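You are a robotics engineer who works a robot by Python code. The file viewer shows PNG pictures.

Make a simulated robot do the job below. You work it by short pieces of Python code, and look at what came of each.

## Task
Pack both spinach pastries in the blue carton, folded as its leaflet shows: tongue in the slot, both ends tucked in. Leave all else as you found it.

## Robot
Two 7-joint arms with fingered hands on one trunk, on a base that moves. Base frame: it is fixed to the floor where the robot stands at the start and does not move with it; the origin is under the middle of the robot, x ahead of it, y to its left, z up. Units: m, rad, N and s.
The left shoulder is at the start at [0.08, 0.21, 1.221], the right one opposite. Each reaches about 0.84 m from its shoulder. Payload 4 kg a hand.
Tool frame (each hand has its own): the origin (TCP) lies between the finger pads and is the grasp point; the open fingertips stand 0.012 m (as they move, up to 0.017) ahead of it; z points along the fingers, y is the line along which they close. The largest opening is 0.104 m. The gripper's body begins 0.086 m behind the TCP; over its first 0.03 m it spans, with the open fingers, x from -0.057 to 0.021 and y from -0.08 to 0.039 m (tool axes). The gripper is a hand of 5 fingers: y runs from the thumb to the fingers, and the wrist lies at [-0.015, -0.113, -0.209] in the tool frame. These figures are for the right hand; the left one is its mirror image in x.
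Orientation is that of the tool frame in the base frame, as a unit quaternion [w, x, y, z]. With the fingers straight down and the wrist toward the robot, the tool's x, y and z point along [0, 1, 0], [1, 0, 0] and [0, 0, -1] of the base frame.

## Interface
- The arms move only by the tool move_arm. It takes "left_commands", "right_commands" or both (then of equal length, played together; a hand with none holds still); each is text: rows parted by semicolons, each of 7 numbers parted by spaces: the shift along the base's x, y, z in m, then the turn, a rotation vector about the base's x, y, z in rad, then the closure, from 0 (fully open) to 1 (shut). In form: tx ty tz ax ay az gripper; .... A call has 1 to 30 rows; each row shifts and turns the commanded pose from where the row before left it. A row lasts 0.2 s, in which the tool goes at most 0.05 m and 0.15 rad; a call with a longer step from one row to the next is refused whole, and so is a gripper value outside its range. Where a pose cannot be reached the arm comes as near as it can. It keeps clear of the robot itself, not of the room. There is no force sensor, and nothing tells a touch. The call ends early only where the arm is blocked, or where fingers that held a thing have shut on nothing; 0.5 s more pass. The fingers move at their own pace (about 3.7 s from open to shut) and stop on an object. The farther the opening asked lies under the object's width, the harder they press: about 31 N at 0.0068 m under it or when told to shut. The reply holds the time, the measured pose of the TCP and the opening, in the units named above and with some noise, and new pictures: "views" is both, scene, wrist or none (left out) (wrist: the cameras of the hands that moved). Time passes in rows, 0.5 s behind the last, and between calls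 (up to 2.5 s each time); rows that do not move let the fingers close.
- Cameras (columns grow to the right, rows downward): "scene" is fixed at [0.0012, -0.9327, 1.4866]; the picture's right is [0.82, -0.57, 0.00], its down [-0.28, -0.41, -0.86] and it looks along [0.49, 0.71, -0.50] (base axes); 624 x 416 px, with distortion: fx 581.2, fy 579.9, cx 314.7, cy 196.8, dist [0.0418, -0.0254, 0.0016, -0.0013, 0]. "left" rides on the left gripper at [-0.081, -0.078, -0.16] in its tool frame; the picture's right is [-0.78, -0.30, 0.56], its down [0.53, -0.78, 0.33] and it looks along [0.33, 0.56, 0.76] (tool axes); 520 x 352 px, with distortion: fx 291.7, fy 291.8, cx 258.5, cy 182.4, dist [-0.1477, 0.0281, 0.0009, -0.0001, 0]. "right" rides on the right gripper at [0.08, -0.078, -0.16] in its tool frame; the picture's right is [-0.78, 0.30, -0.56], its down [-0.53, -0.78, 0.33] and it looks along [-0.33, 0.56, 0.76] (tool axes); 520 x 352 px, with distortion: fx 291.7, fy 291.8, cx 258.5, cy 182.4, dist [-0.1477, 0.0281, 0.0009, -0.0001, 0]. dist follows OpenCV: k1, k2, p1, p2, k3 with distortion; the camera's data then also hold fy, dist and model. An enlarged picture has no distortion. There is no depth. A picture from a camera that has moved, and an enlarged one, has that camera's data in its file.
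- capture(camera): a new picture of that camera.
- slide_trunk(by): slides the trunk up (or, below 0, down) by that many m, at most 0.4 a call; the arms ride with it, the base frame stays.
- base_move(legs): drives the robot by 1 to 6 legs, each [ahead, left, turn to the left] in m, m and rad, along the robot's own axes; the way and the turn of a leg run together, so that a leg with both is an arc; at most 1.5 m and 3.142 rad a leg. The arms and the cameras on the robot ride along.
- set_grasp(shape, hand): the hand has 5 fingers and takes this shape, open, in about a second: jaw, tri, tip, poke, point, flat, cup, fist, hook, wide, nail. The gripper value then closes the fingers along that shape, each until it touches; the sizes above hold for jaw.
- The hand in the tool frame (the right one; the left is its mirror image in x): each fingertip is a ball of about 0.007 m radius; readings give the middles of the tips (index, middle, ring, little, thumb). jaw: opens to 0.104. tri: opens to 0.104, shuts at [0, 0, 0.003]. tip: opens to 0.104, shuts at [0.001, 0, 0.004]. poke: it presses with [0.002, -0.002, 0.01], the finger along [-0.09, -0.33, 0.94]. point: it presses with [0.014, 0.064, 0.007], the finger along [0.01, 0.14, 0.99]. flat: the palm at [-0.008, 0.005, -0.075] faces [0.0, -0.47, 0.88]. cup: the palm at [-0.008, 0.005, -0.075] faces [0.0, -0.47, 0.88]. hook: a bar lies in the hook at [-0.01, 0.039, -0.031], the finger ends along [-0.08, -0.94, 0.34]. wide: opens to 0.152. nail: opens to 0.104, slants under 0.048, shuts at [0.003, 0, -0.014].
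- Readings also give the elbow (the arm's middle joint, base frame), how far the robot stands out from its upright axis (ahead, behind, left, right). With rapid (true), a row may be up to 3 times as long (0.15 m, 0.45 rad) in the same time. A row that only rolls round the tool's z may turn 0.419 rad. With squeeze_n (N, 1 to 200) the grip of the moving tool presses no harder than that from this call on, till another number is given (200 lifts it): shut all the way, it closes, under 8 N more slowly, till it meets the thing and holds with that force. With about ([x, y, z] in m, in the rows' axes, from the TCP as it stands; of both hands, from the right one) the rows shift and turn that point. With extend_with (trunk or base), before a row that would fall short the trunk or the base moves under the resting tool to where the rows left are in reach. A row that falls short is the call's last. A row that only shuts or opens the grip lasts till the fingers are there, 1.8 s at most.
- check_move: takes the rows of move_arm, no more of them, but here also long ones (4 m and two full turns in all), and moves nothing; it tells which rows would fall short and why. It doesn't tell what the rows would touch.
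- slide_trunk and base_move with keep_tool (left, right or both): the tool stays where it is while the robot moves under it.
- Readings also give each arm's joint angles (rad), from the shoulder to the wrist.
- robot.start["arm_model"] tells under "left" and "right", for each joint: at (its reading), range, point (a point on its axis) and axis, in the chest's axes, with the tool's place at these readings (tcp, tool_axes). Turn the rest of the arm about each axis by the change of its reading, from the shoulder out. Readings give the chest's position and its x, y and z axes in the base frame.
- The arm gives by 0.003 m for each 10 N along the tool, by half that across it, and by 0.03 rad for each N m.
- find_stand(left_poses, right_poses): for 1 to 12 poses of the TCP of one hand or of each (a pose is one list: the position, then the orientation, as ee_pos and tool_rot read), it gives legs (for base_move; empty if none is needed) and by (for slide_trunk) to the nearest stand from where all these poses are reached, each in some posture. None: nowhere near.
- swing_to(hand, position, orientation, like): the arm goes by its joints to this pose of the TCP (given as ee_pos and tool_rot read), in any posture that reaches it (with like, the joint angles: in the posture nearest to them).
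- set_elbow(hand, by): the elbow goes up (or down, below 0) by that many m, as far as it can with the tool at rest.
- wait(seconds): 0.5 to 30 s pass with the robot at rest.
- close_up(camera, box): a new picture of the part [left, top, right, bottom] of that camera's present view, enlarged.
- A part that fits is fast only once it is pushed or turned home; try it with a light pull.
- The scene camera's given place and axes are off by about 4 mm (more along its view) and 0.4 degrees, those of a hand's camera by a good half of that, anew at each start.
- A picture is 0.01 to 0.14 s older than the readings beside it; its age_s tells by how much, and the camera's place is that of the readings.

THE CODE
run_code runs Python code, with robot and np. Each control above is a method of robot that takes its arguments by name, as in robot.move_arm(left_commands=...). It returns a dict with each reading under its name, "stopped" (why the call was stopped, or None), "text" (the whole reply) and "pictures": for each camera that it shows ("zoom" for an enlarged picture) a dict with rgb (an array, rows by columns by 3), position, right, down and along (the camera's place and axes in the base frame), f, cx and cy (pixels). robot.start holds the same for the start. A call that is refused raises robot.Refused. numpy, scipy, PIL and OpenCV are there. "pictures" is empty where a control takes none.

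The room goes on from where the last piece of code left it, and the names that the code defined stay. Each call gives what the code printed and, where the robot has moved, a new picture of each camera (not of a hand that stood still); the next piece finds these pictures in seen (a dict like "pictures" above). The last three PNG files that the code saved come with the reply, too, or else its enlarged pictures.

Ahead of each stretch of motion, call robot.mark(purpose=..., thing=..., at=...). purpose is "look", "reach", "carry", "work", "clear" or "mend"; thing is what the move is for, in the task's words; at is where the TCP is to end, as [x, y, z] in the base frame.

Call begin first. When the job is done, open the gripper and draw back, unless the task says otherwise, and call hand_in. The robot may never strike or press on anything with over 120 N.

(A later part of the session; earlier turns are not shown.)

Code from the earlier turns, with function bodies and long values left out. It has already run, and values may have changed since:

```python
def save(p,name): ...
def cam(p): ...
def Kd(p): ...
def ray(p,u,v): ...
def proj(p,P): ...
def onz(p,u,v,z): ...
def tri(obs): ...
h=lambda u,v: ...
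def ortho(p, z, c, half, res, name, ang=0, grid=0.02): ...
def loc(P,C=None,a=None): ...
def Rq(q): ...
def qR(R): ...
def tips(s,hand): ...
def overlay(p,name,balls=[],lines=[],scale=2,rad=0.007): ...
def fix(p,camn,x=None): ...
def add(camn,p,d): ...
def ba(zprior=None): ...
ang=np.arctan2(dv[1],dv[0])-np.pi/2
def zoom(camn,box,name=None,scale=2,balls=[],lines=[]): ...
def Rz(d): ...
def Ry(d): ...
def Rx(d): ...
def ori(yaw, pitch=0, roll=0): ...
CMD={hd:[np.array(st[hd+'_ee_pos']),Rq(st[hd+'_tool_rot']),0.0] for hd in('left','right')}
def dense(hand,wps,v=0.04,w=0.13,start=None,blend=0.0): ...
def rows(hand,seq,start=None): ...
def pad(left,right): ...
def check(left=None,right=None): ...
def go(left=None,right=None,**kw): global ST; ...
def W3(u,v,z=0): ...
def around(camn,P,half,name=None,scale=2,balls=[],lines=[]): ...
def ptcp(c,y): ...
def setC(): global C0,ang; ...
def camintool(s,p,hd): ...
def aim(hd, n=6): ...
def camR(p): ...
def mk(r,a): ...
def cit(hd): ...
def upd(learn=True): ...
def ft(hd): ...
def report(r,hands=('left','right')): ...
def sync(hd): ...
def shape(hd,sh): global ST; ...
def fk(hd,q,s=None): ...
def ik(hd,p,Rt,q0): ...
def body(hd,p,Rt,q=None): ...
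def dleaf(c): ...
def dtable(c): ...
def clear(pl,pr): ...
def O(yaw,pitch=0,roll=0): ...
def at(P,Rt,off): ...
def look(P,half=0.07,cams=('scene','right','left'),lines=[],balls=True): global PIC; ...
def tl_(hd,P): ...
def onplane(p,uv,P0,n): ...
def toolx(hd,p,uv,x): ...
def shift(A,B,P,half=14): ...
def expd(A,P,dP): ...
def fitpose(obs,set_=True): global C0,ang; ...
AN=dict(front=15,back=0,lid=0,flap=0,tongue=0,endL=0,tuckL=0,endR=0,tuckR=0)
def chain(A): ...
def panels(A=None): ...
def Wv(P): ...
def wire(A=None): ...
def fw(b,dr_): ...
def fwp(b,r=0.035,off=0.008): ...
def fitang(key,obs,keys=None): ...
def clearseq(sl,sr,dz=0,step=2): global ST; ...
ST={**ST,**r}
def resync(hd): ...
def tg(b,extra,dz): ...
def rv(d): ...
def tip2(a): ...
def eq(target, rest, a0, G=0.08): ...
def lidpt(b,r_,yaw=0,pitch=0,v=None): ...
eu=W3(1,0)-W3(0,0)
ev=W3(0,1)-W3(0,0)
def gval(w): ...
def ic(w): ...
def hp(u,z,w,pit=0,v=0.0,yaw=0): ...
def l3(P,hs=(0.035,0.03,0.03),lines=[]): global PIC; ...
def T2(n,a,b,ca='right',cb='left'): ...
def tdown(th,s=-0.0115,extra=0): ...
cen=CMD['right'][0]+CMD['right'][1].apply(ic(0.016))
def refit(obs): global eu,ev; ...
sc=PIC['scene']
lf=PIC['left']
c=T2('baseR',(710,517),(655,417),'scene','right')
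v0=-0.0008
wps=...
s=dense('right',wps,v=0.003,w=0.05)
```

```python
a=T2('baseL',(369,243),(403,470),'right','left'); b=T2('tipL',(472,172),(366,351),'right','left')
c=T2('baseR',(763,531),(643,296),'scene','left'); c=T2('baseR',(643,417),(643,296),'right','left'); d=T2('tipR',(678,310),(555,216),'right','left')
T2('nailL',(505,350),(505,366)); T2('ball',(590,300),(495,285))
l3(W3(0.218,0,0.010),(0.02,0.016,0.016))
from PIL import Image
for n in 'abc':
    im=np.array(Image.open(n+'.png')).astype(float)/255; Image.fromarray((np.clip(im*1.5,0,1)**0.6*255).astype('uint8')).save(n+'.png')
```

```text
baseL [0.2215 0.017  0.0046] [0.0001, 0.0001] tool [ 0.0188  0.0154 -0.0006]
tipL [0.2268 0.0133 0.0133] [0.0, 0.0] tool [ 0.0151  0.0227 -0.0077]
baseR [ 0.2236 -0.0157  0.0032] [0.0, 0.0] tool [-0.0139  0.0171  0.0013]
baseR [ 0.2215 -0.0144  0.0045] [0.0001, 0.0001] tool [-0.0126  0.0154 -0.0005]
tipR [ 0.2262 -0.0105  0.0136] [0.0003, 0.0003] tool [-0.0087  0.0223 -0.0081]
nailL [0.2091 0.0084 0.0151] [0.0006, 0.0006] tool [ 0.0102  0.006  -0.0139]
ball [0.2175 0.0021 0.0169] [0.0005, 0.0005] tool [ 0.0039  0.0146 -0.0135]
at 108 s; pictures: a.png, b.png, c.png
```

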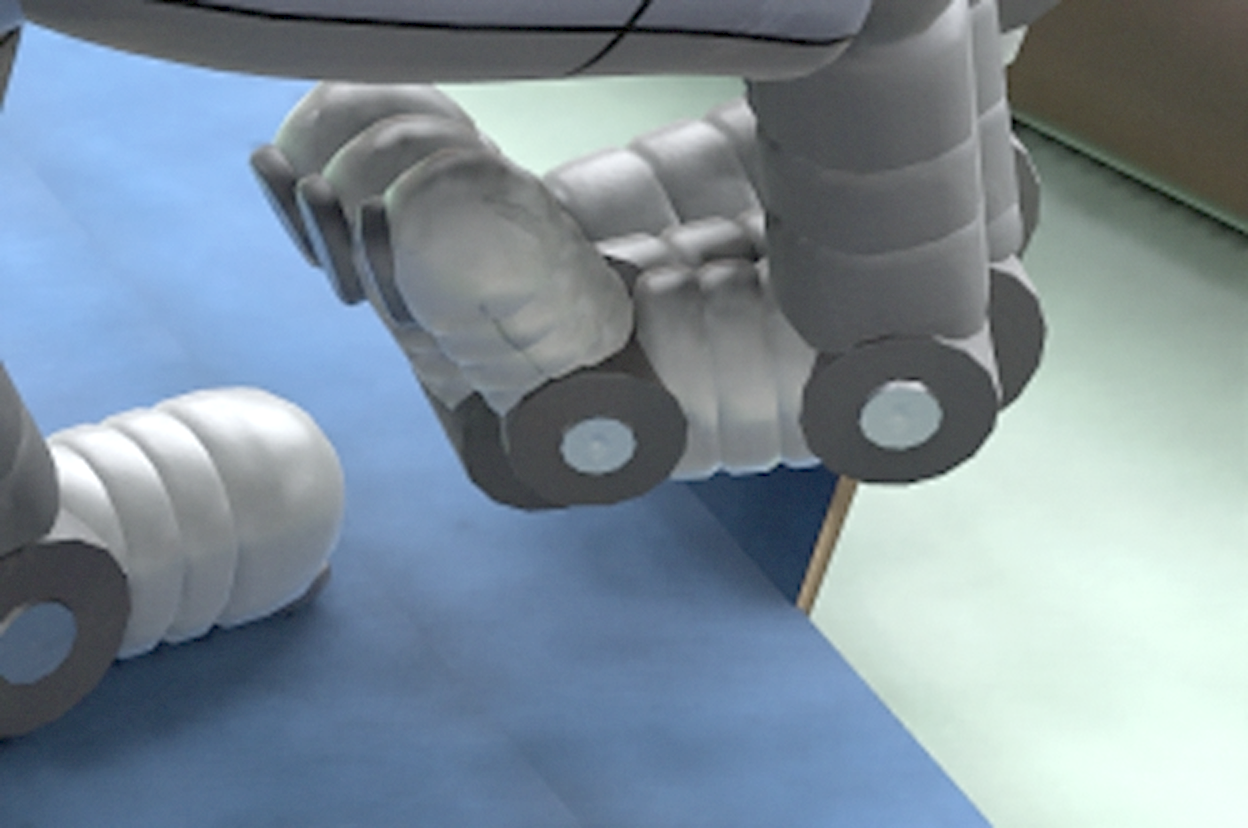

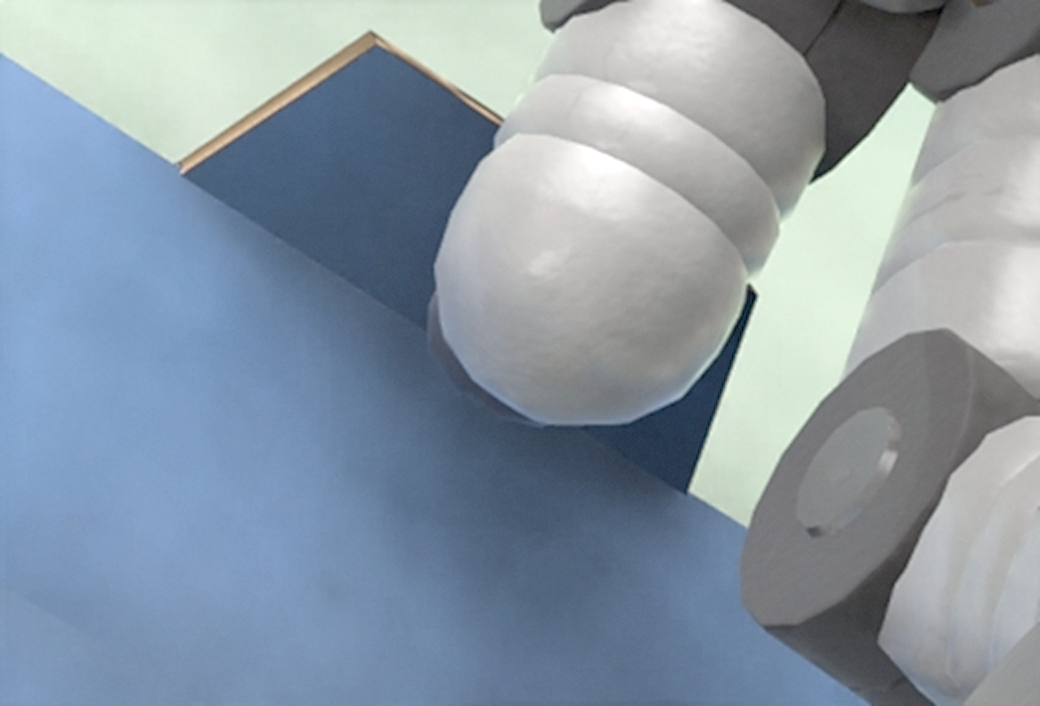

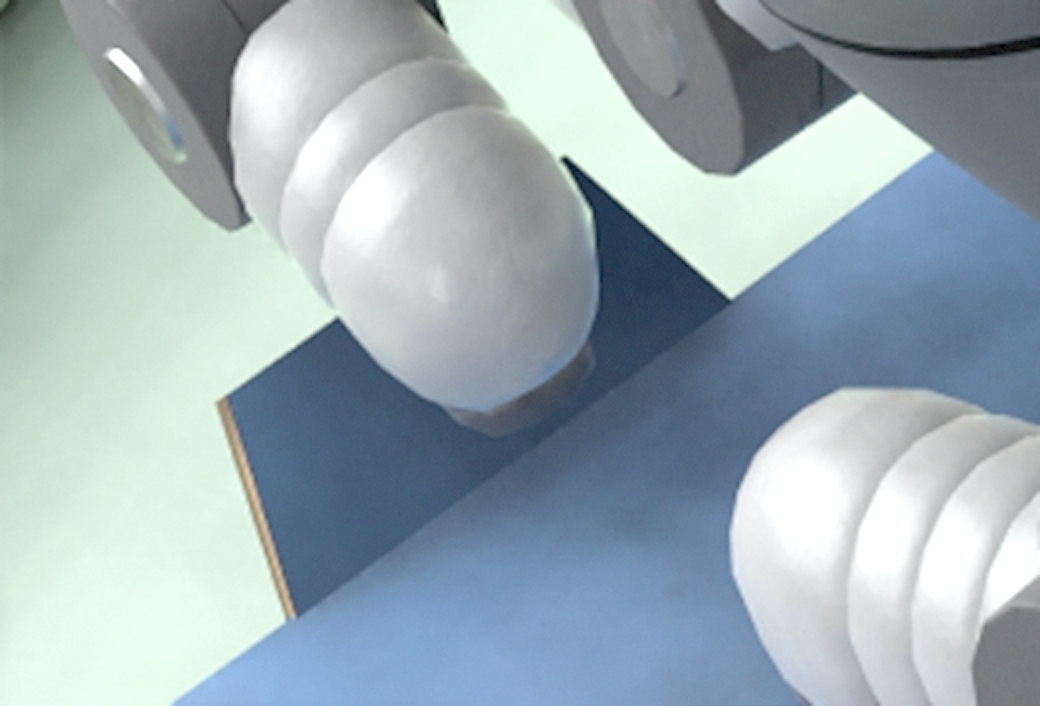

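```python
def tp(ut,zt,w,zi,v=0.0):
    L=w+0.013; p=np.arcsin((zi-zt)/L); return hp(ut+L*np.cos(p),zi,w,np.degrees(p),v)
wps=[tp(0.1900,0.0100,0.025,0.0205,v0),tp(0.1905,0.0085,0.034,0.0195,v0),tp(0.1905,0.0070,0.034,0.0143,v0)]
s=dense('right',wps,v=0.004,w=0.05)
clearseq(None,s,step=3)
robot.mark(purpose='mend',thing='tongue of the blue carton',at=[float(x) for x in s[-1][0]])
go(right=s)
print([ (loc(p)*1000).round(1) for p in ft('right')])
l3(W3(0.224,0,0.005))
```

```text
0 | [-0.1  0.3 -0.1  1.3  0.7 -1.3 -0.5] e0.000 leaf 0.053 tab 0.048 | [-0.3  0.4  0.2  1.1 -0.5 -0.7  0.6] e0.000 leaf 0.109 tab 0.056 | btw 0.037 8 0
 3 | [-0.1  0.3 -0.1  1.3  0.7 -1.3 -0.5] e0.000 leaf 0.053 tab 0.048 | [-0.3  0.5  0.2  1.1 -0.5 -0.8  0.5] e0.000 leaf 0.104 tab 0.057 | btw 0.049 8 0
 4 | [-0.1  0.3 -0.1  1.3  0.7 -1.3 -0.5] e0.000 leaf 0.053 tab 0.048 | [-0.3  0.5  0.2  1.1 -0.4 -0.8  0.5] e0.000 leaf 0.103 tab 0.057 | btw 0.055 8 0
right pos [ 0.7181 -0.1642  0.7773] err mm [ 0.6  0.2 -0.9] rot [ 0.005  0.001 -0.001] w 0.0372 q [-0.29  0.5   0.22  1.08 -0.43 -0.82  0.46]
[array([239.6,   0.8,  11.3]), array([205.5, -11.4,  40.6]), array([201.7, -26.7,  48.4]), array([199.9, -38.6,  54.1]), array([187.5,   0.4,   6.2])]
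at 110 s; pictures: scene, right, a.png, b.png, c.png
```

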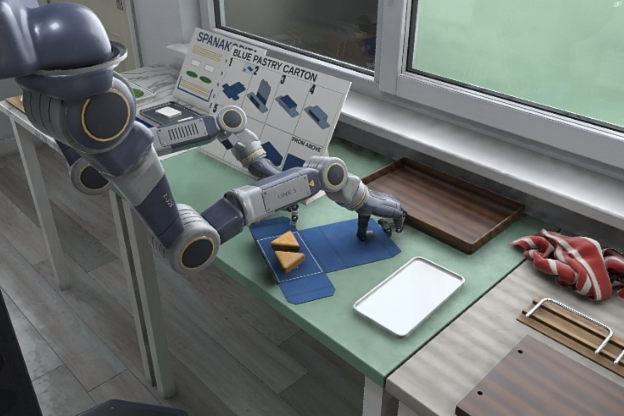

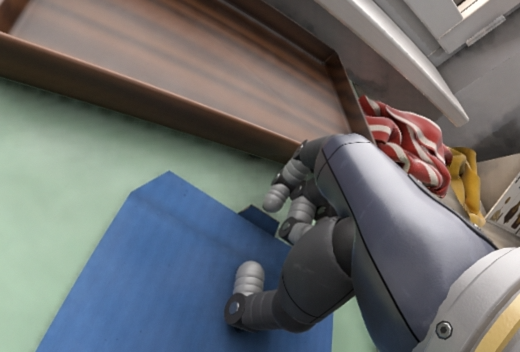

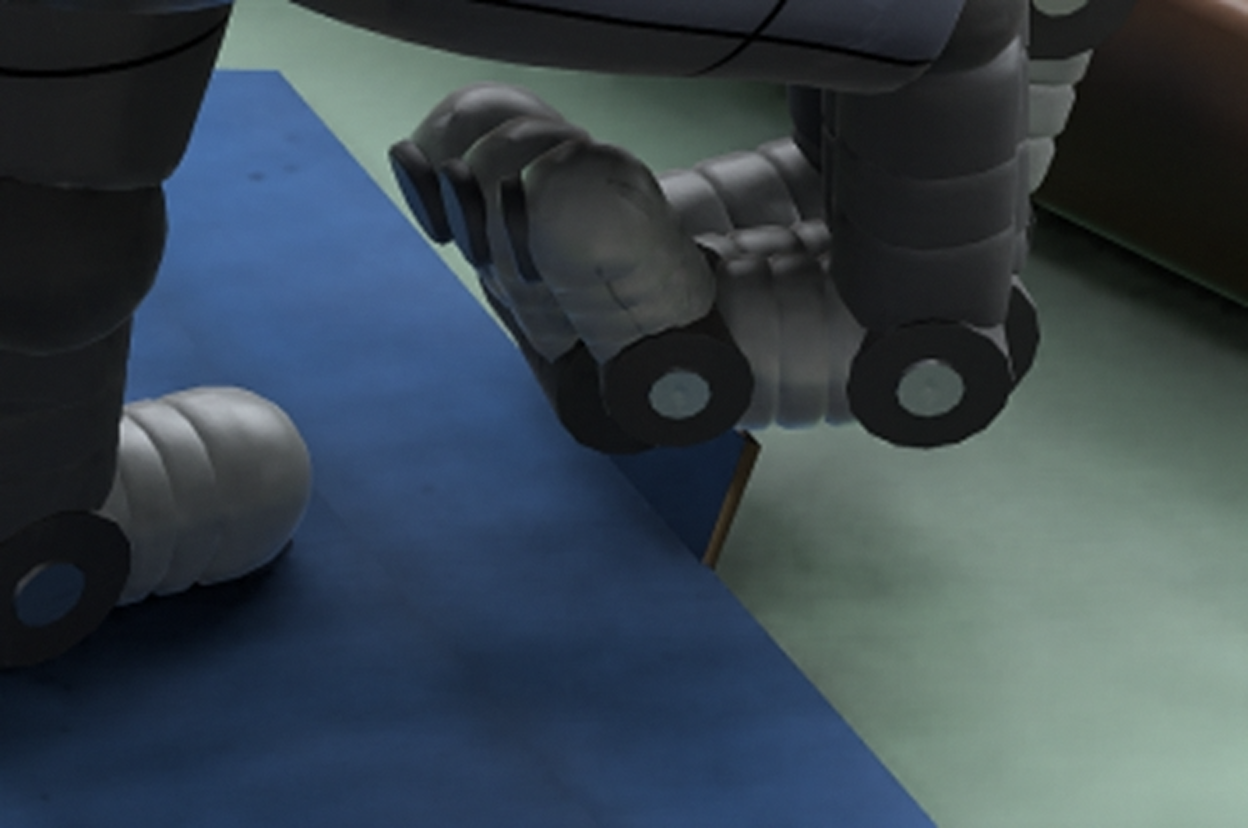

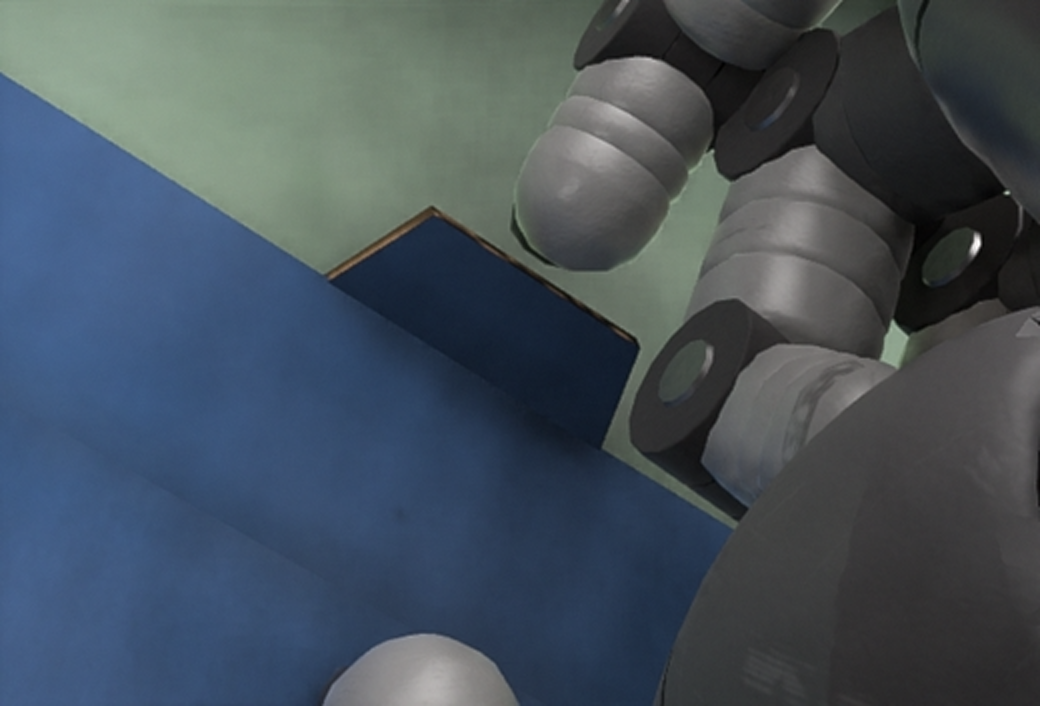

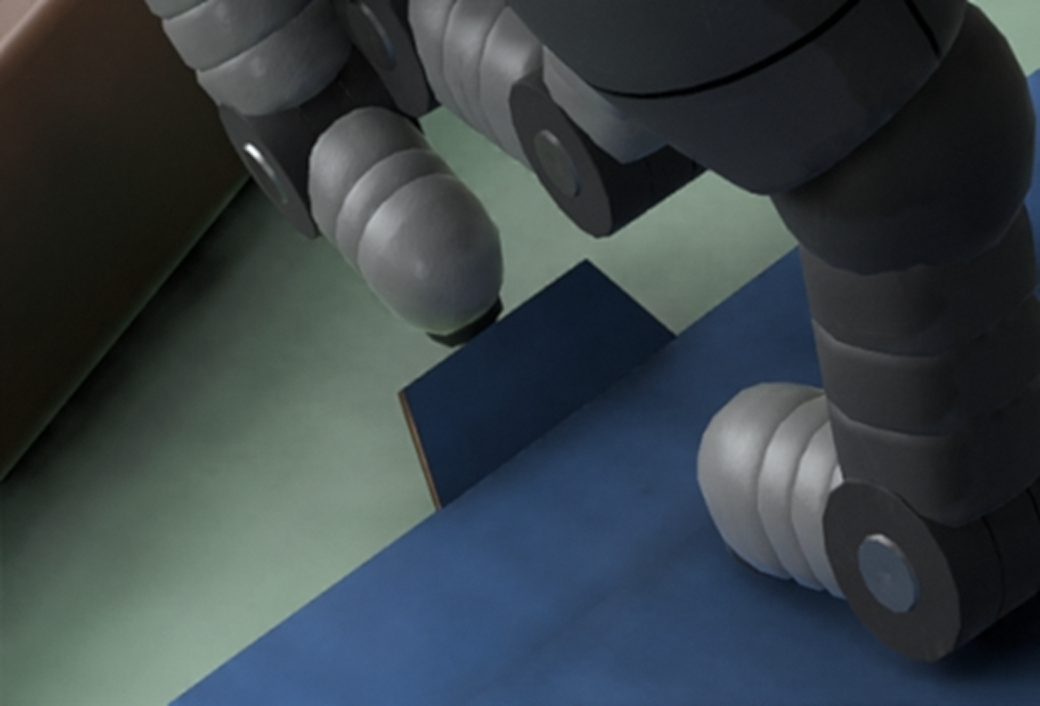

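```python
a=T2('baseL',(328,277),(439,508),'right','left'); b=T2('tipL',(433,210),(402,393),'right','left')
c=T2('baseR',(708,566),(677,335),'scene','left'); c=T2('baseR',(603,448),(677,335),'right','left'); d=T2('tipR',(638,343),(586,260),'right','left')
T2('nailL',(520,237),(448,346)); T2('ball',(590,195),(430,260))
```

```text
baseL [0.222  0.0178 0.0014] [0.0009, 0.0009] tool [ 0.0196  0.0068 -0.0046]
tipL [0.2279 0.0139 0.0096] [0.0009, 0.0009] tool [ 0.0157  0.0138 -0.0117]
baseR [ 0.2235 -0.0157  0.0005] [0.0001, 0.0001] tool [-0.0139  0.0081 -0.0034]
baseR [ 0.2229 -0.0144  0.0004] [0.0011, 0.0011] tool [-0.0126  0.0075 -0.0034]
tipR [ 0.2284 -0.0103  0.009 ] [0.0012, 0.0012] tool [-0.0085  0.0143 -0.0111]
nailL [0.232  0.0047 0.0082] [0.0003, 0.0003] tool [ 0.0065  0.0177 -0.0097]
ball [0.2352 0.0019 0.0144] [0.0007, 0.0007] tool [ 0.0037  0.0218 -0.0153]
at 110 s; pictures: none, as the robot has not moved
```

```python
wps=[tp(0.1895,0.0070,0.026,0.0147,v0),tp(0.1892,0.0070,0.018,0.0145,v0)]
s=dense('right',wps,v=0.0015,w=0.05)
robot.mark(purpose='work',thing='tongue of the blue carton',at=[float(x) for x in s[-1][0]])
go(right=s)
print([ (loc(p)*1000).round(1) for p in ft('right')])
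l3(W3(0.220,0,0.005))
```

```text
STOPPED clock: 111.5
left_ee_pos: [0.5453, -0.0017, 0.7942]
left_tool_rot: [0.089, 0.892, 0.395, -0.198]
left_grip_width: 0.0734
left_shape: tip
left_fingertips: [[0.0006, 0.042, 0.0038], [0.0086, -0.0044, -0.0484], [0.0258, -0.0068, -0.0571], [0.0372, -0.0079, -0.0628], [-0.0021, -0.0429, 0.0028]]
left_joint angles: [-0.12, 0.351, -0.047, 1.306, 0.703, -1.304, -0.487]
left_elbow: [0.2361, 0.1991, 0.9318]
right_ee_pos: [0.716, -0.1634, 0.7811]
right_tool_rot: [0.081, 0.783, 0.613, 0.066]
right_grip_width: 0.0299
right_shape: nail
right_fingertips: [[0.0024, 0.0197, -0.0139], [-0.0098, -0.0039, -0.0469], [-0.0244, -0.0085, -0.0559], [-0.0364, -0.0081, -0.0611], [0.0021, -0.0245, -0.0146]]
right_joint angles: [-0.302, 0.463, 0.22, 1.119, -0.471, -0.78, 0.504]
right_elbow: [0.2621, -0.1732, 0.9415]
right joints allow a turn about the tool's z of: [1.396, -1.92]
trunk travel left (down, up): [-0.596, 0.244]
robot x, y, heading: [0.068, -0.0007, 0.009]
stands out: [0.699, 0.27, 0.282, 0.291]
chest position: [0.0737, -0.0002, 1.2206]
chest axes: [[1.0, 0.0018, -0.0024], [-0.0018, 1.0, 0.0], [0.0024, 0.0, 1.0]]
stopped in row 4 (right hand): the held thing left the tool; the commanded pose is now the measured one
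right pos [ 0.7162 -0.1657  0.7807] err mm [ 6.6 -3.2  2.1] rot [ 0.009  0.034 -0.003] w 0.0299 q [-0.3   0.46  0.22  1.12 -0.47 -0.78  0.5 ]
[array([231.4,  -1. ,  16. ]), array([201.4, -13.1,  43.3]), array([195. , -27.7,  51.2]), array([194.3, -39.7,  56.3]), array([188. ,  -1.2,   7.5])]
at 111 s; pictures: scene, right, a.png, b.png, c.png
```

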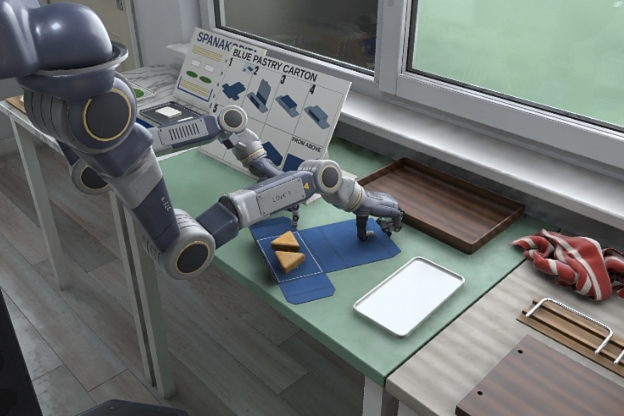

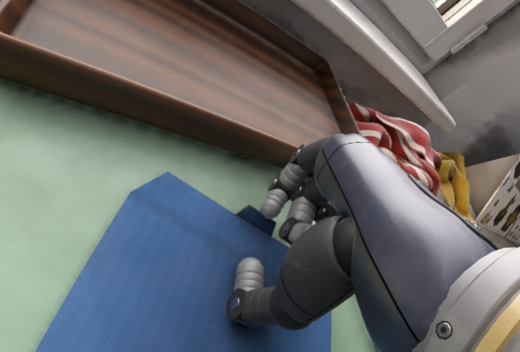

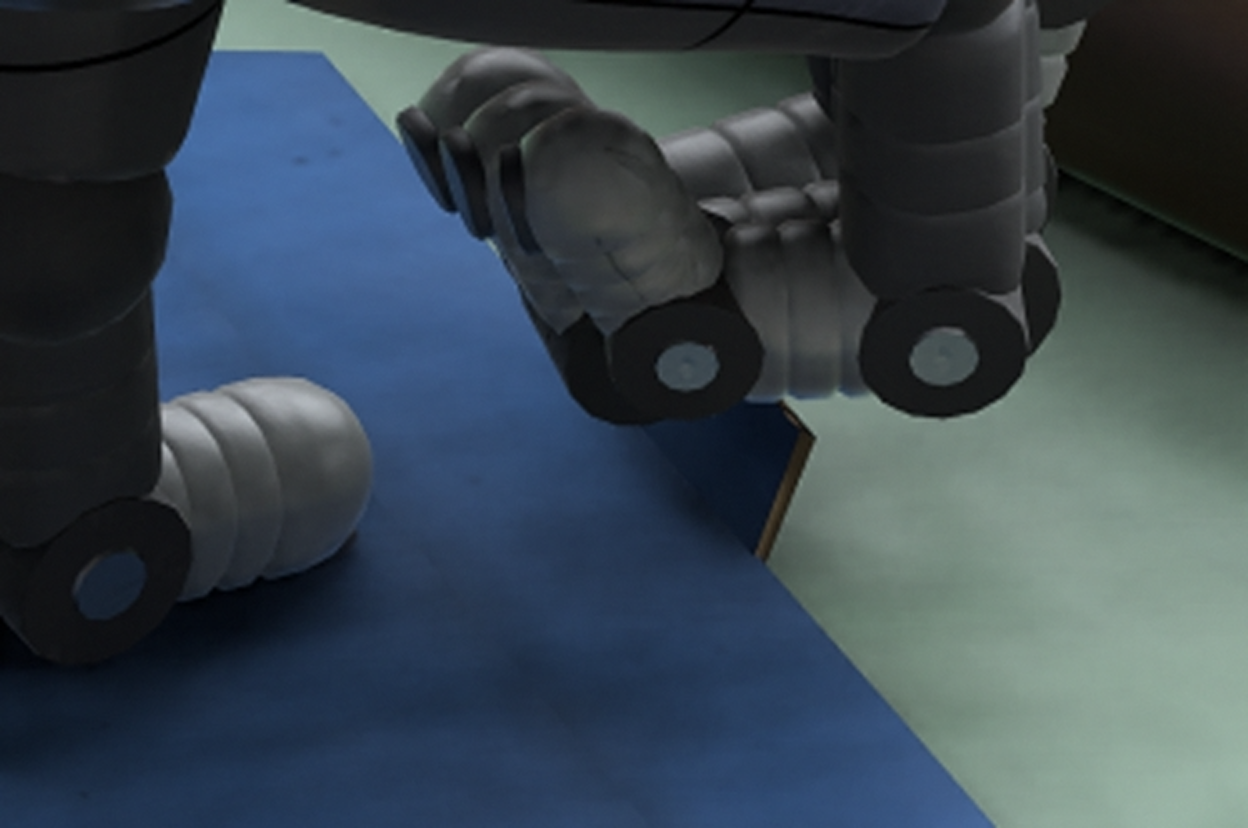

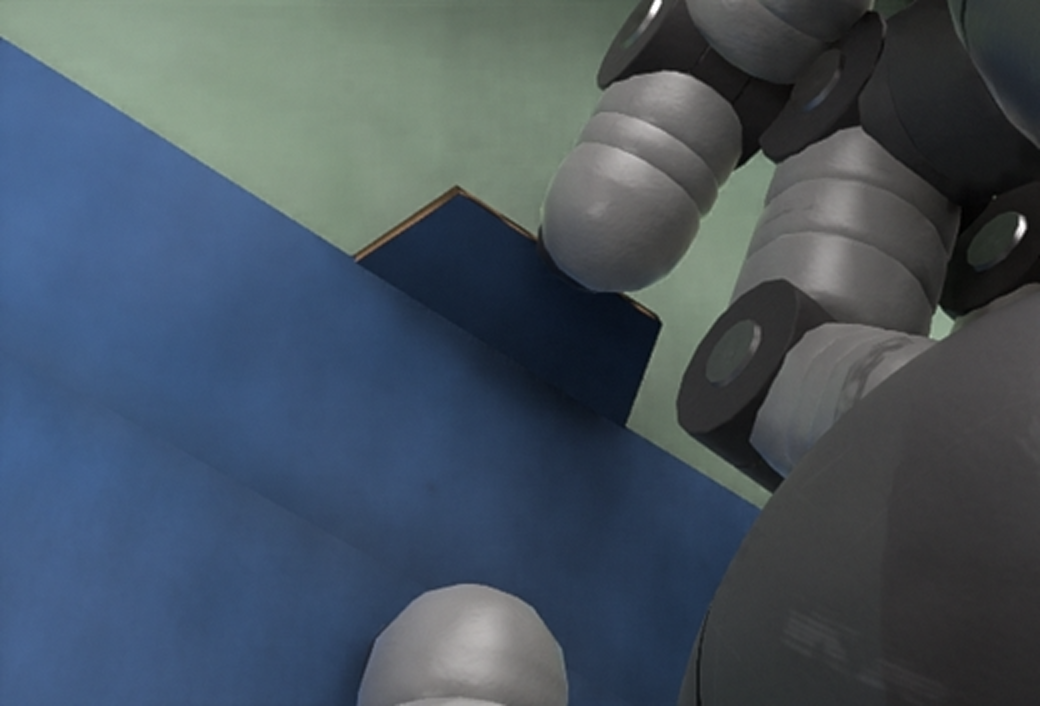

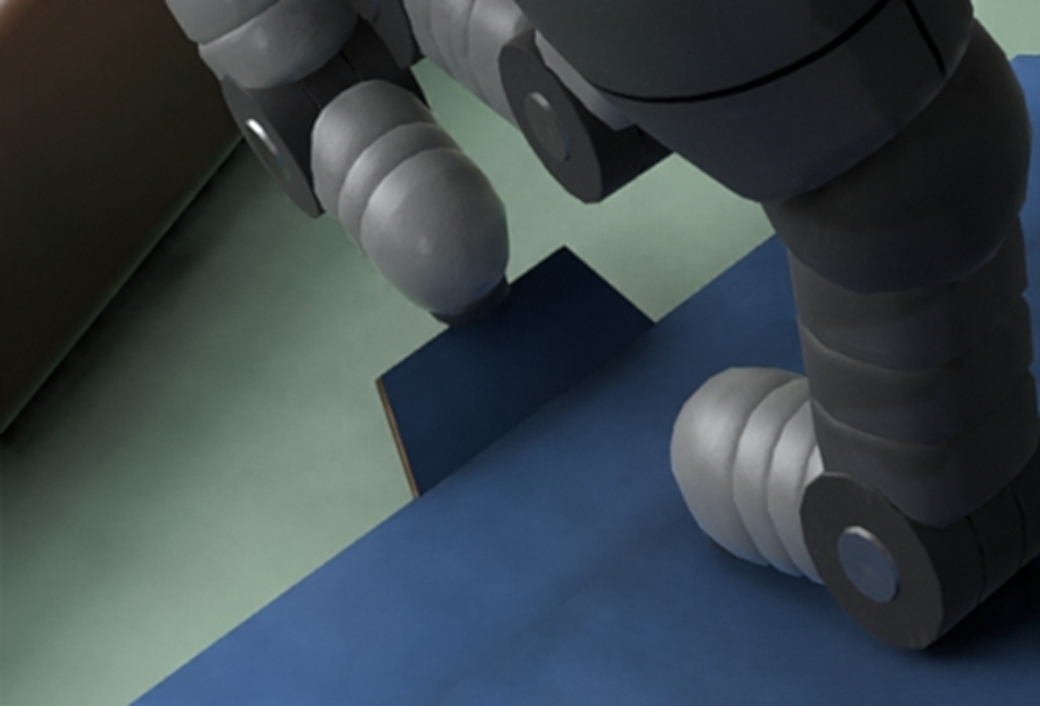

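```python
oldL=CMD['left'][0].copy()
resync('right'); resync('left')
print(loc(CMD['left'][0]), loc(oldL))
for k in range(3):
    upd(False); print([ (loc(p)*1000).round(1) for p in ft('right')[[0,4]]],[ (loc(p)*1000).round(1) for p in ft('left')[[0,4]]])
a=T2('baseL',(355,260),(416,496),'right','left'); b=T2('tipL',(458,189),(379,379),'right','left')
c=T2('baseR',(762,559),(655,323),'scene','left'); d=T2('tipR',(808,436),(565,246),'scene','left')
T2('ball',(622,215),(435,242))
```

```text
sync right [ 4.6 -0.7  0.9] [-0.017  0.005  0.009]
sync left [1.7 0.8 5.3] [-0.001 -0.007 -0.005]
[0.0092 0.1167 0.011 ] [0.0077 0.1155 0.0057]
[array([231.4,  -1. ,  16. ]), array([188. ,  -1.2,   7.5])] [array([44.8, 95.6,  7.7]), array([-30.9, 134.2,   9.6])]
[array([231.4,  -1. ,  16. ]), array([188. ,  -1.2,   7.5])] [array([44.8, 95.6,  7.7]), array([-30.9, 134.2,   9.6])]
[array([231.4,  -1. ,  16. ]), array([188. ,  -1.2,   7.5])] [array([44.8, 95.6,  7.7]), array([-30.9, 134.2,   9.6])]
baseL [0.2227 0.0163 0.0002] [0.0001, 0.0001] tool [ 0.0177  0.0106 -0.0009]
tipL [0.2292 0.0121 0.0082] [0.0, 0.0] tool [ 0.0136  0.0185 -0.0073]
baseR [ 0.2236 -0.0156 -0.0001] [0.0003, 0.0003] tool [-0.0142  0.0115 -0.0004]
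tipR [ 0.2292 -0.0119  0.0086] [0.0004, 0.0004] tool [-0.0104  0.0187 -0.0078]
ball [ 0.2304 -0.0001  0.0155] [0.0005, 0.0005] tool [ 0.0014  0.0213 -0.0142]
at 111 s; pictures: scene
```

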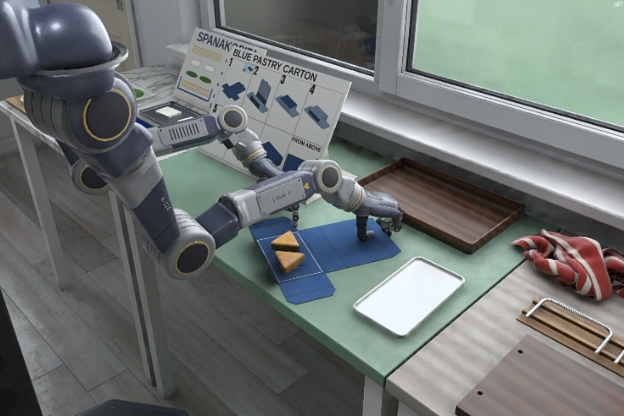

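```python
CMD['right'][2]=gval(0.029)
wps=[tp(0.1900,0.0075,0.035,0.0148,v0),tp(0.1903,0.0068,0.035,0.0110,v0)]
s=dense('right',wps,v=0.003,w=0.05)
sl=dense('left',[(CMD['left'][0]-[0,0,0.005],None,None)],v=0.003)
robot.mark(purpose='mend',thing='tongue of the blue carton',at=[float(x) for x in s[-1][0]])
go(left=sl,right=s)
print([ (loc(p)*1000).round(1) for p in ft('right')],ST['right_fingertips'])
l3(W3(0.224,0,0.005))
```

```text
left pos [ 0.5462 -0.0005  0.7926] err mm [ 1.5 -0.1  4.1] rot [0.003 0.006 0.001] w 0.0702 q [-0.12  0.36 -0.05  1.29  0.7  -1.3  -0.48]
right pos [ 0.7174 -0.1651  0.778 ] err mm [ 0.4 -0.7  1.6] rot [ 0.001 -0.003 -0.005] w 0.0392 q [-0.27  0.55  0.23  1.04 -0.39 -0.88  0.42]
[array([239.3,  -0.4,  11.6]), array([208. , -12.3,  41.9]), array([202.5, -26.9,  50.4]), array([202.4, -38.9,  55.6]), array([187.3,  -0.2,   8.7])] [[0.0022, 0.0245, -0.0139], [-0.0098, -0.0039, -0.0469], [-0.0244, -0.0085, -0.0559], [-0.0364, -0.0081, -0.0611], [0.0021, -0.0275, -0.0157]]
at 113 s; pictures: scene, right, left, a.png, b.png, c.png
```

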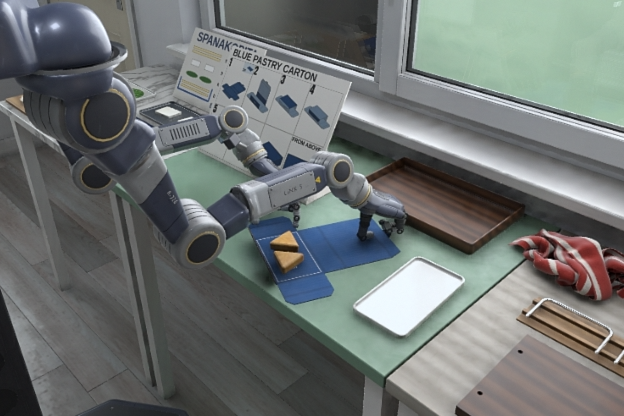

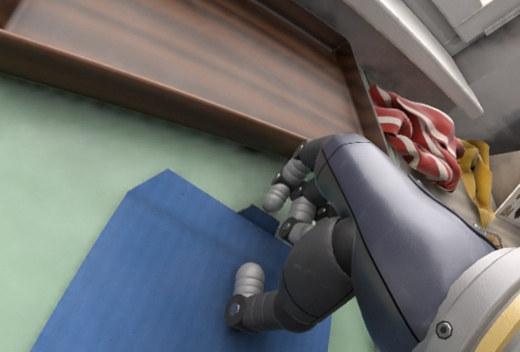

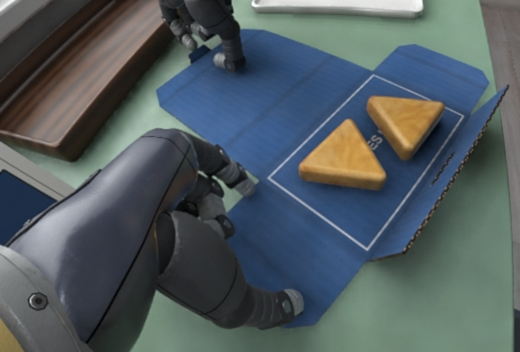

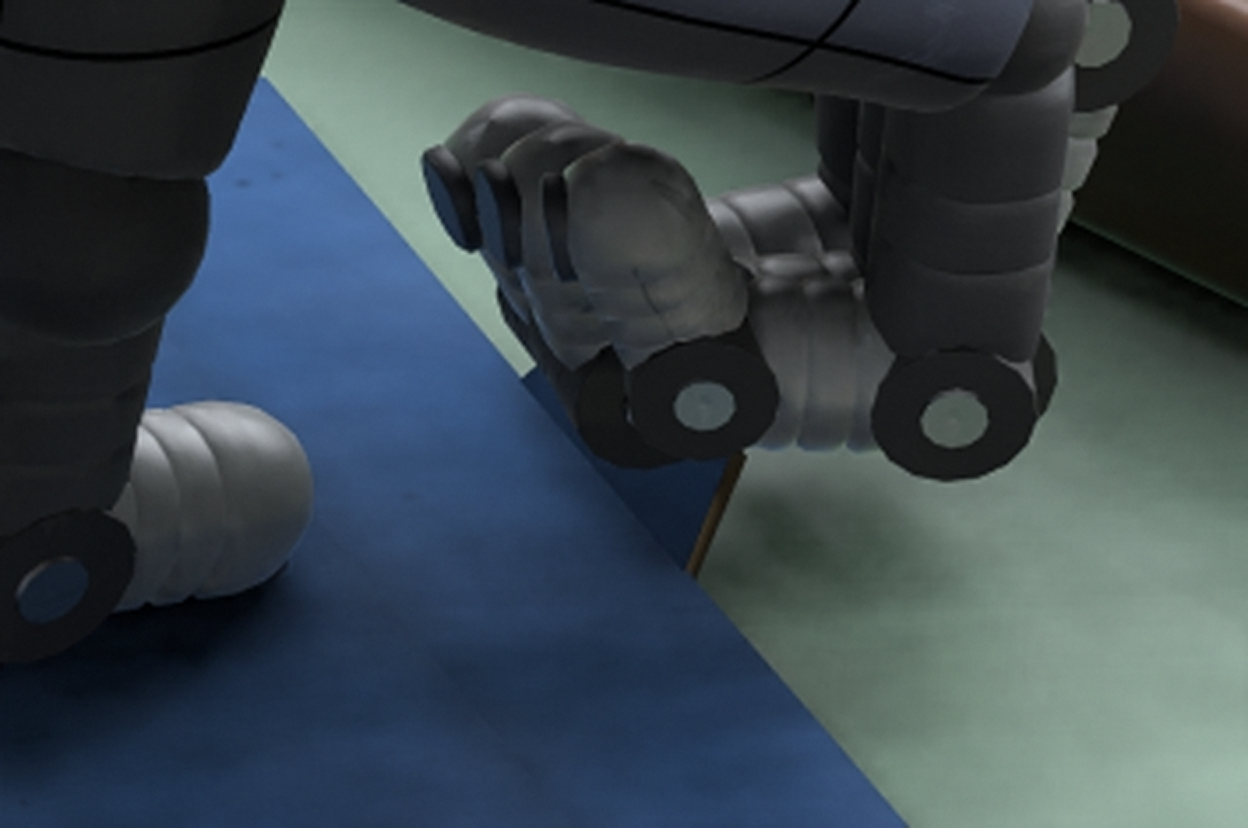

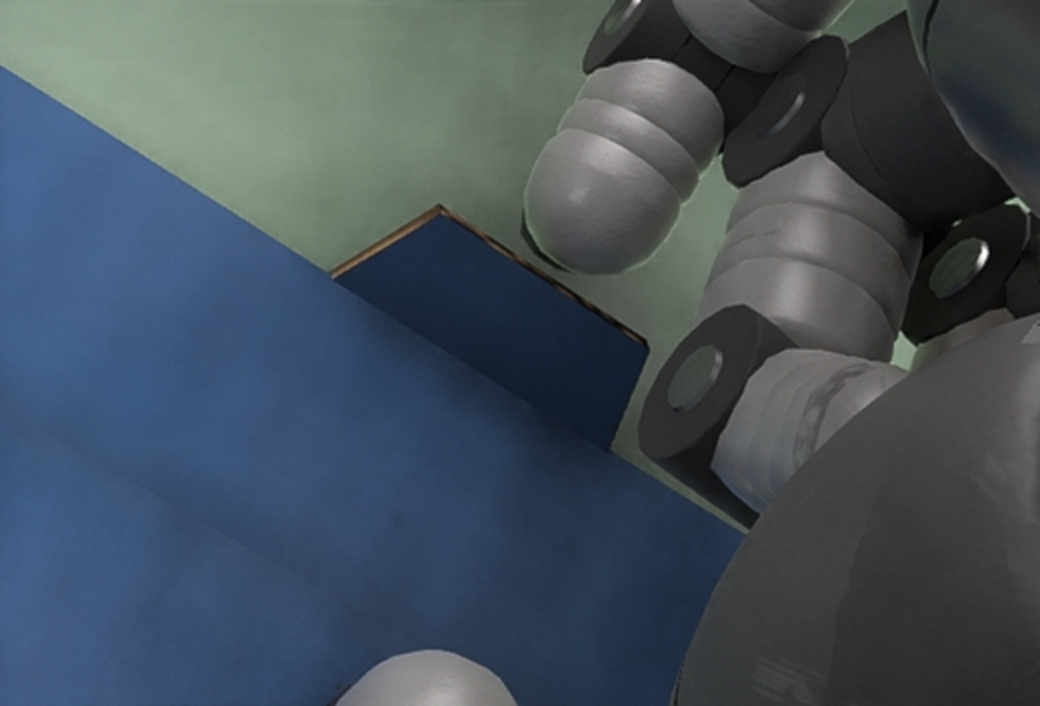

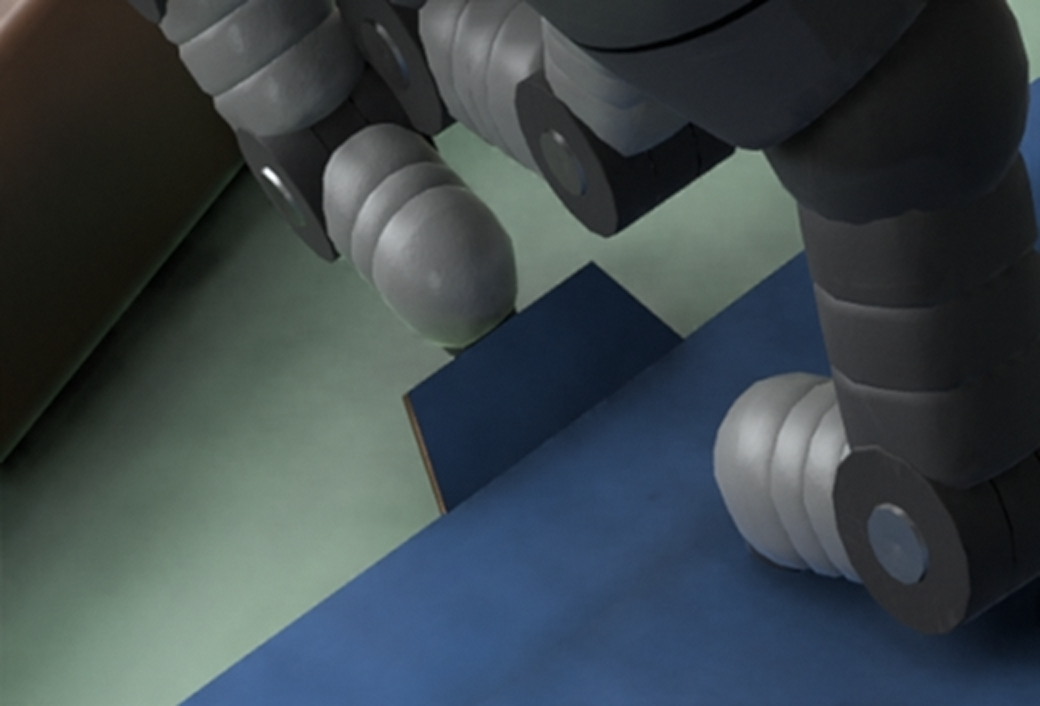

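```python
wps=[tp(0.1895,0.0068,0.027,0.0110,v0),tp(0.1892,0.0070,0.018,0.0124,v0)]
s=dense('right',wps,v=0.0015,w=0.05)
robot.mark(purpose='work',thing='tongue of the blue carton',at=[float(x) for x in s[-1][0]])
go(right=s)
print([ (loc(p)*1000).round(1) for p in ft('right')],ST['right_fingertips'])
l3(W3(0.220,0,0.005))
```

```text
STOPPED clock: 115.2
left_ee_pos: [0.5455, -0.002, 0.7937]
left_tool_rot: [0.08, 0.89, 0.4, -0.203]
left_grip_width: 0.0689
left_shape: tip
left_fingertips: [[0.0003, 0.0431, 0.0037], [0.0095, -0.0037, -0.047], [0.025, -0.0066, -0.0548], [0.0372, -0.0083, -0.0625], [0.0031, -0.0439, 0.0019]]
left_joint angles: [-0.126, 0.363, -0.052, 1.297, 0.689, -1.314, -0.464]
left_elbow: [0.2383, 0.1968, 0.9306]
right_ee_pos: [0.7088, -0.1624, 0.7786]
right_tool_rot: [0.07, 0.784, 0.615, 0.053]
right_grip_width: 0.0192
right_shape: nail
right_fingertips: [[0.0033, 0.0155, -0.0132], [-0.0076, -0.0041, -0.0465], [-0.0248, -0.0069, -0.0554], [-0.038, -0.0082, -0.0618], [0.0022, -0.018, -0.015]]
right_joint angles: [-0.3, 0.461, 0.22, 1.127, -0.445, -0.817, 0.482]
right_elbow: [0.2598, -0.1732, 0.9429]
right joints allow a turn about the tool's z of: [1.396, -1.92]
trunk travel left (down, up): [-0.596, 0.244]
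robot x, y, heading: [0.068, -0.0007, 0.009]
stands out: [0.691, 0.27, 0.282, 0.291]
chest position: [0.0732, -0.0007, 1.2199]
chest axes: [[1.0, 0.0019, -0.0021], [-0.0019, 1.0, 0.0001], [0.0021, -0.0001, 1.0]]
stopped in row 6 (right hand): the held thing left the tool; the commanded pose is now the measured one
right pos [ 0.7104 -0.1642  0.7797] err mm [ 1.6 -1.9  2.3] rot [-0.003 -0.001 -0.002] w 0.0192 q [-0.3   0.46  0.22  1.13 -0.44 -0.82  0.48]
[array([222. ,   0.1,  13. ]), array([196.8, -10.7,  42.3]), array([192.5, -27.9,  50.7]), array([190. , -41. ,  56.8]), array([188.7,  -1. ,   8.9])] [[0.0033, 0.0155, -0.0132], [-0.0076, -0.0041, -0.0465], [-0.0248, -0.0069, -0.0554], [-0.038, -0.0082, -0.0618], [0.0022, -0.018, -0.015]]
at 115 s; pictures: scene, right, a.png, b.png, c.png
```

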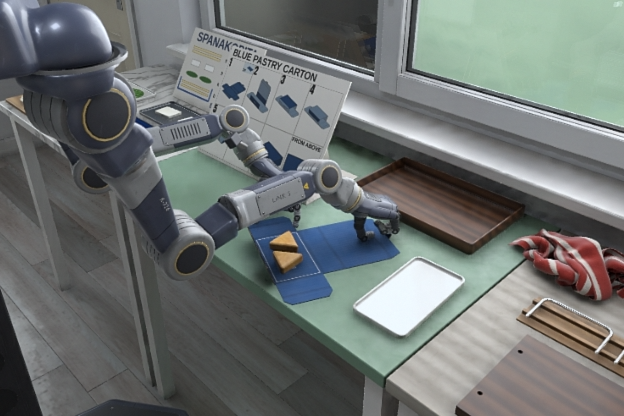

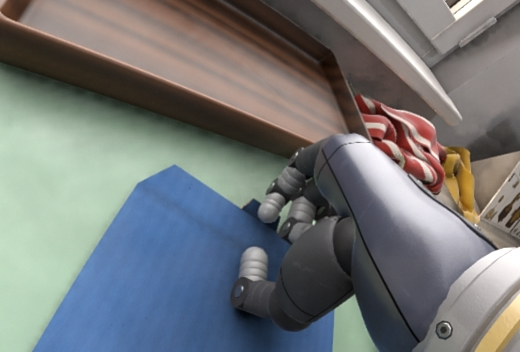

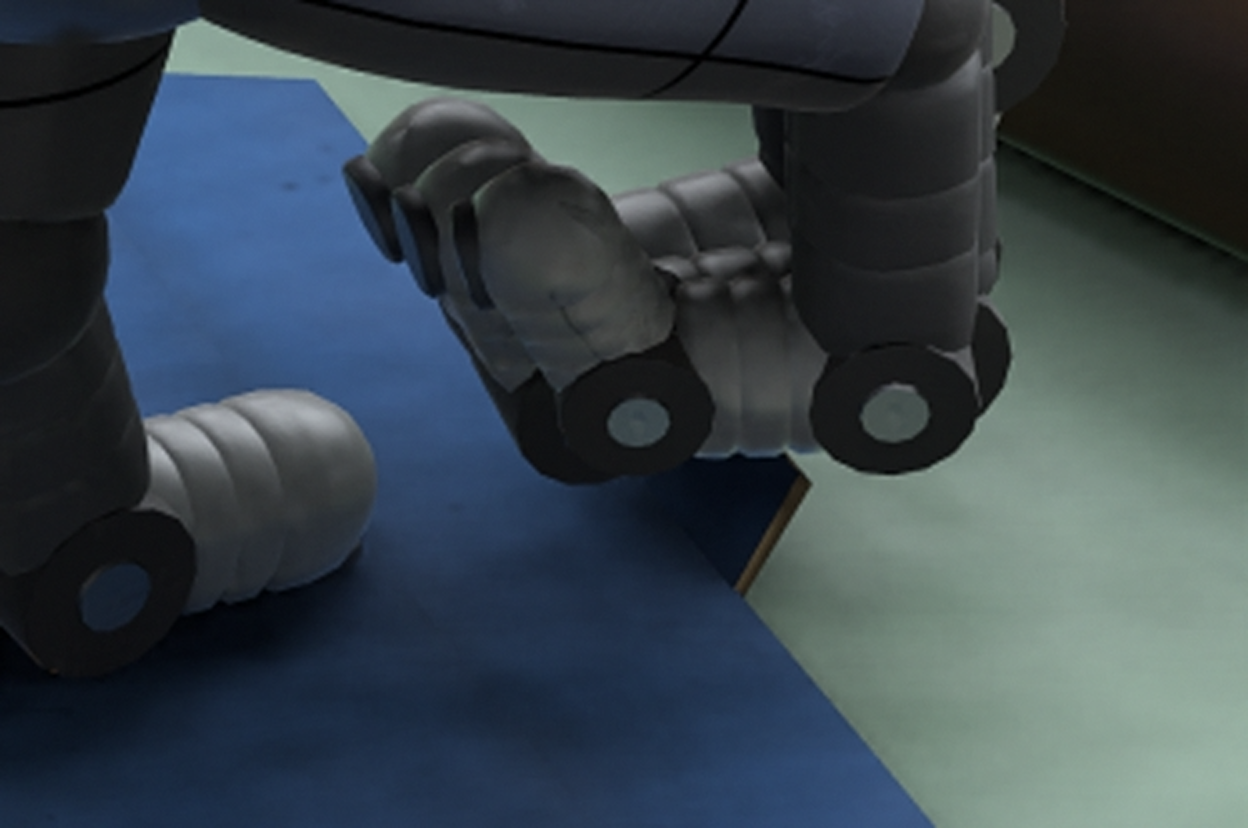

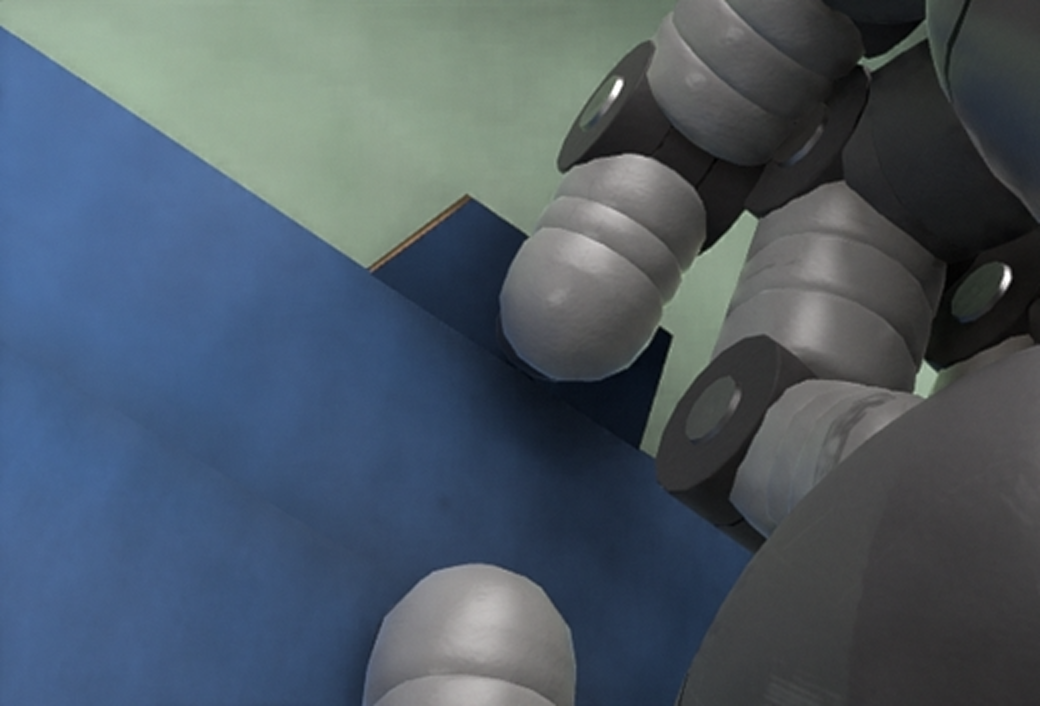

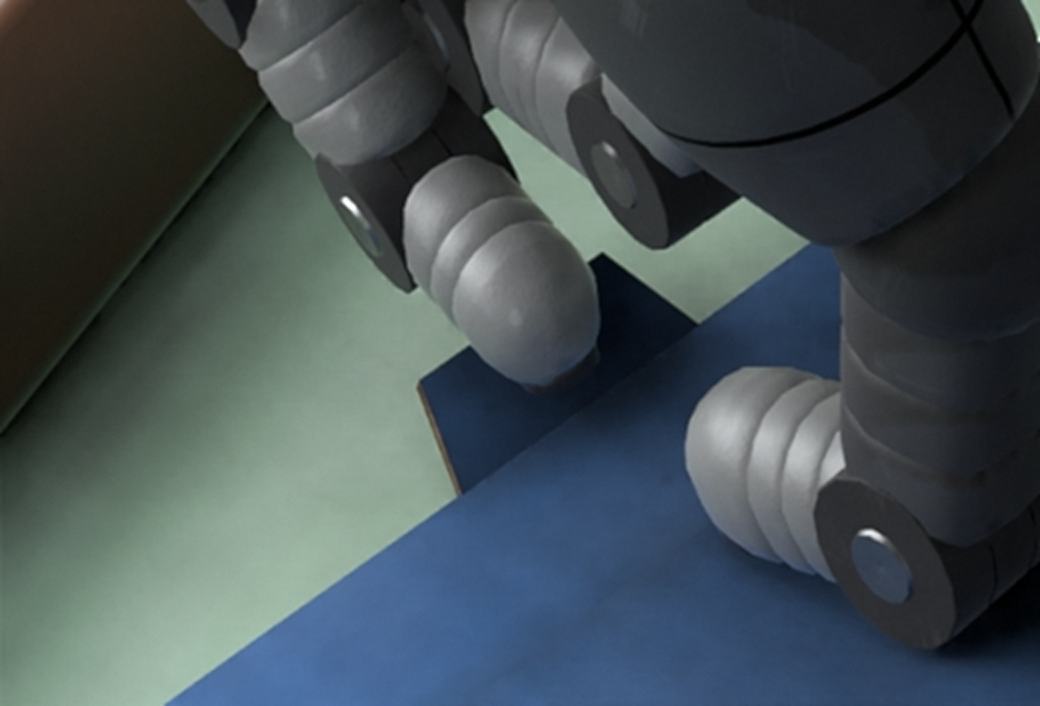

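```python
resync('right'); resync('left')
a=T2('baseL',(370,270),(459,494),'right','left'); b=T2('tipL',(468,196),(420,384),'right','left')
c=T2('baseR',(739,592),(697,323),'scene','left'); d=T2('tipR',(804,480),(603,253),'scene','left')
T2('ball',(581,303),(526,313))
AN.update(tongue=40,flap=0)
l3(W3(0.0,0,0.005),(0.11,0,0.11),lines=wire())
```

```text
sync right [-0.4 -1.1  0.3] [-0.007 -0.    -0.006]
sync left [ 0.8 -0.6  4.3] [-0.01  -0.009 -0.005]
baseL [ 0.226   0.0114 -0.004 ] [0.0009, 0.0009] tool [0.0145 0.0189 0.0026]
tipL [0.2343 0.007  0.0026] [0.001, 0.001] tool [ 0.0101  0.0281 -0.0025]
baseR [ 0.22   -0.0188 -0.0003] [0.0001, 0.0001] tool [-0.0158  0.0136 -0.002 ]
tipR [ 0.2274 -0.0152  0.007 ] [0.0001, 0.0001] tool [-0.0122  0.0222 -0.0079]
ball [ 0.2275 -0.0044  0.0064] [0.0003, 0.0003] tool [-0.0014  0.0222 -0.0073]
at 115 s; pictures: scene, a.png, c.png
```

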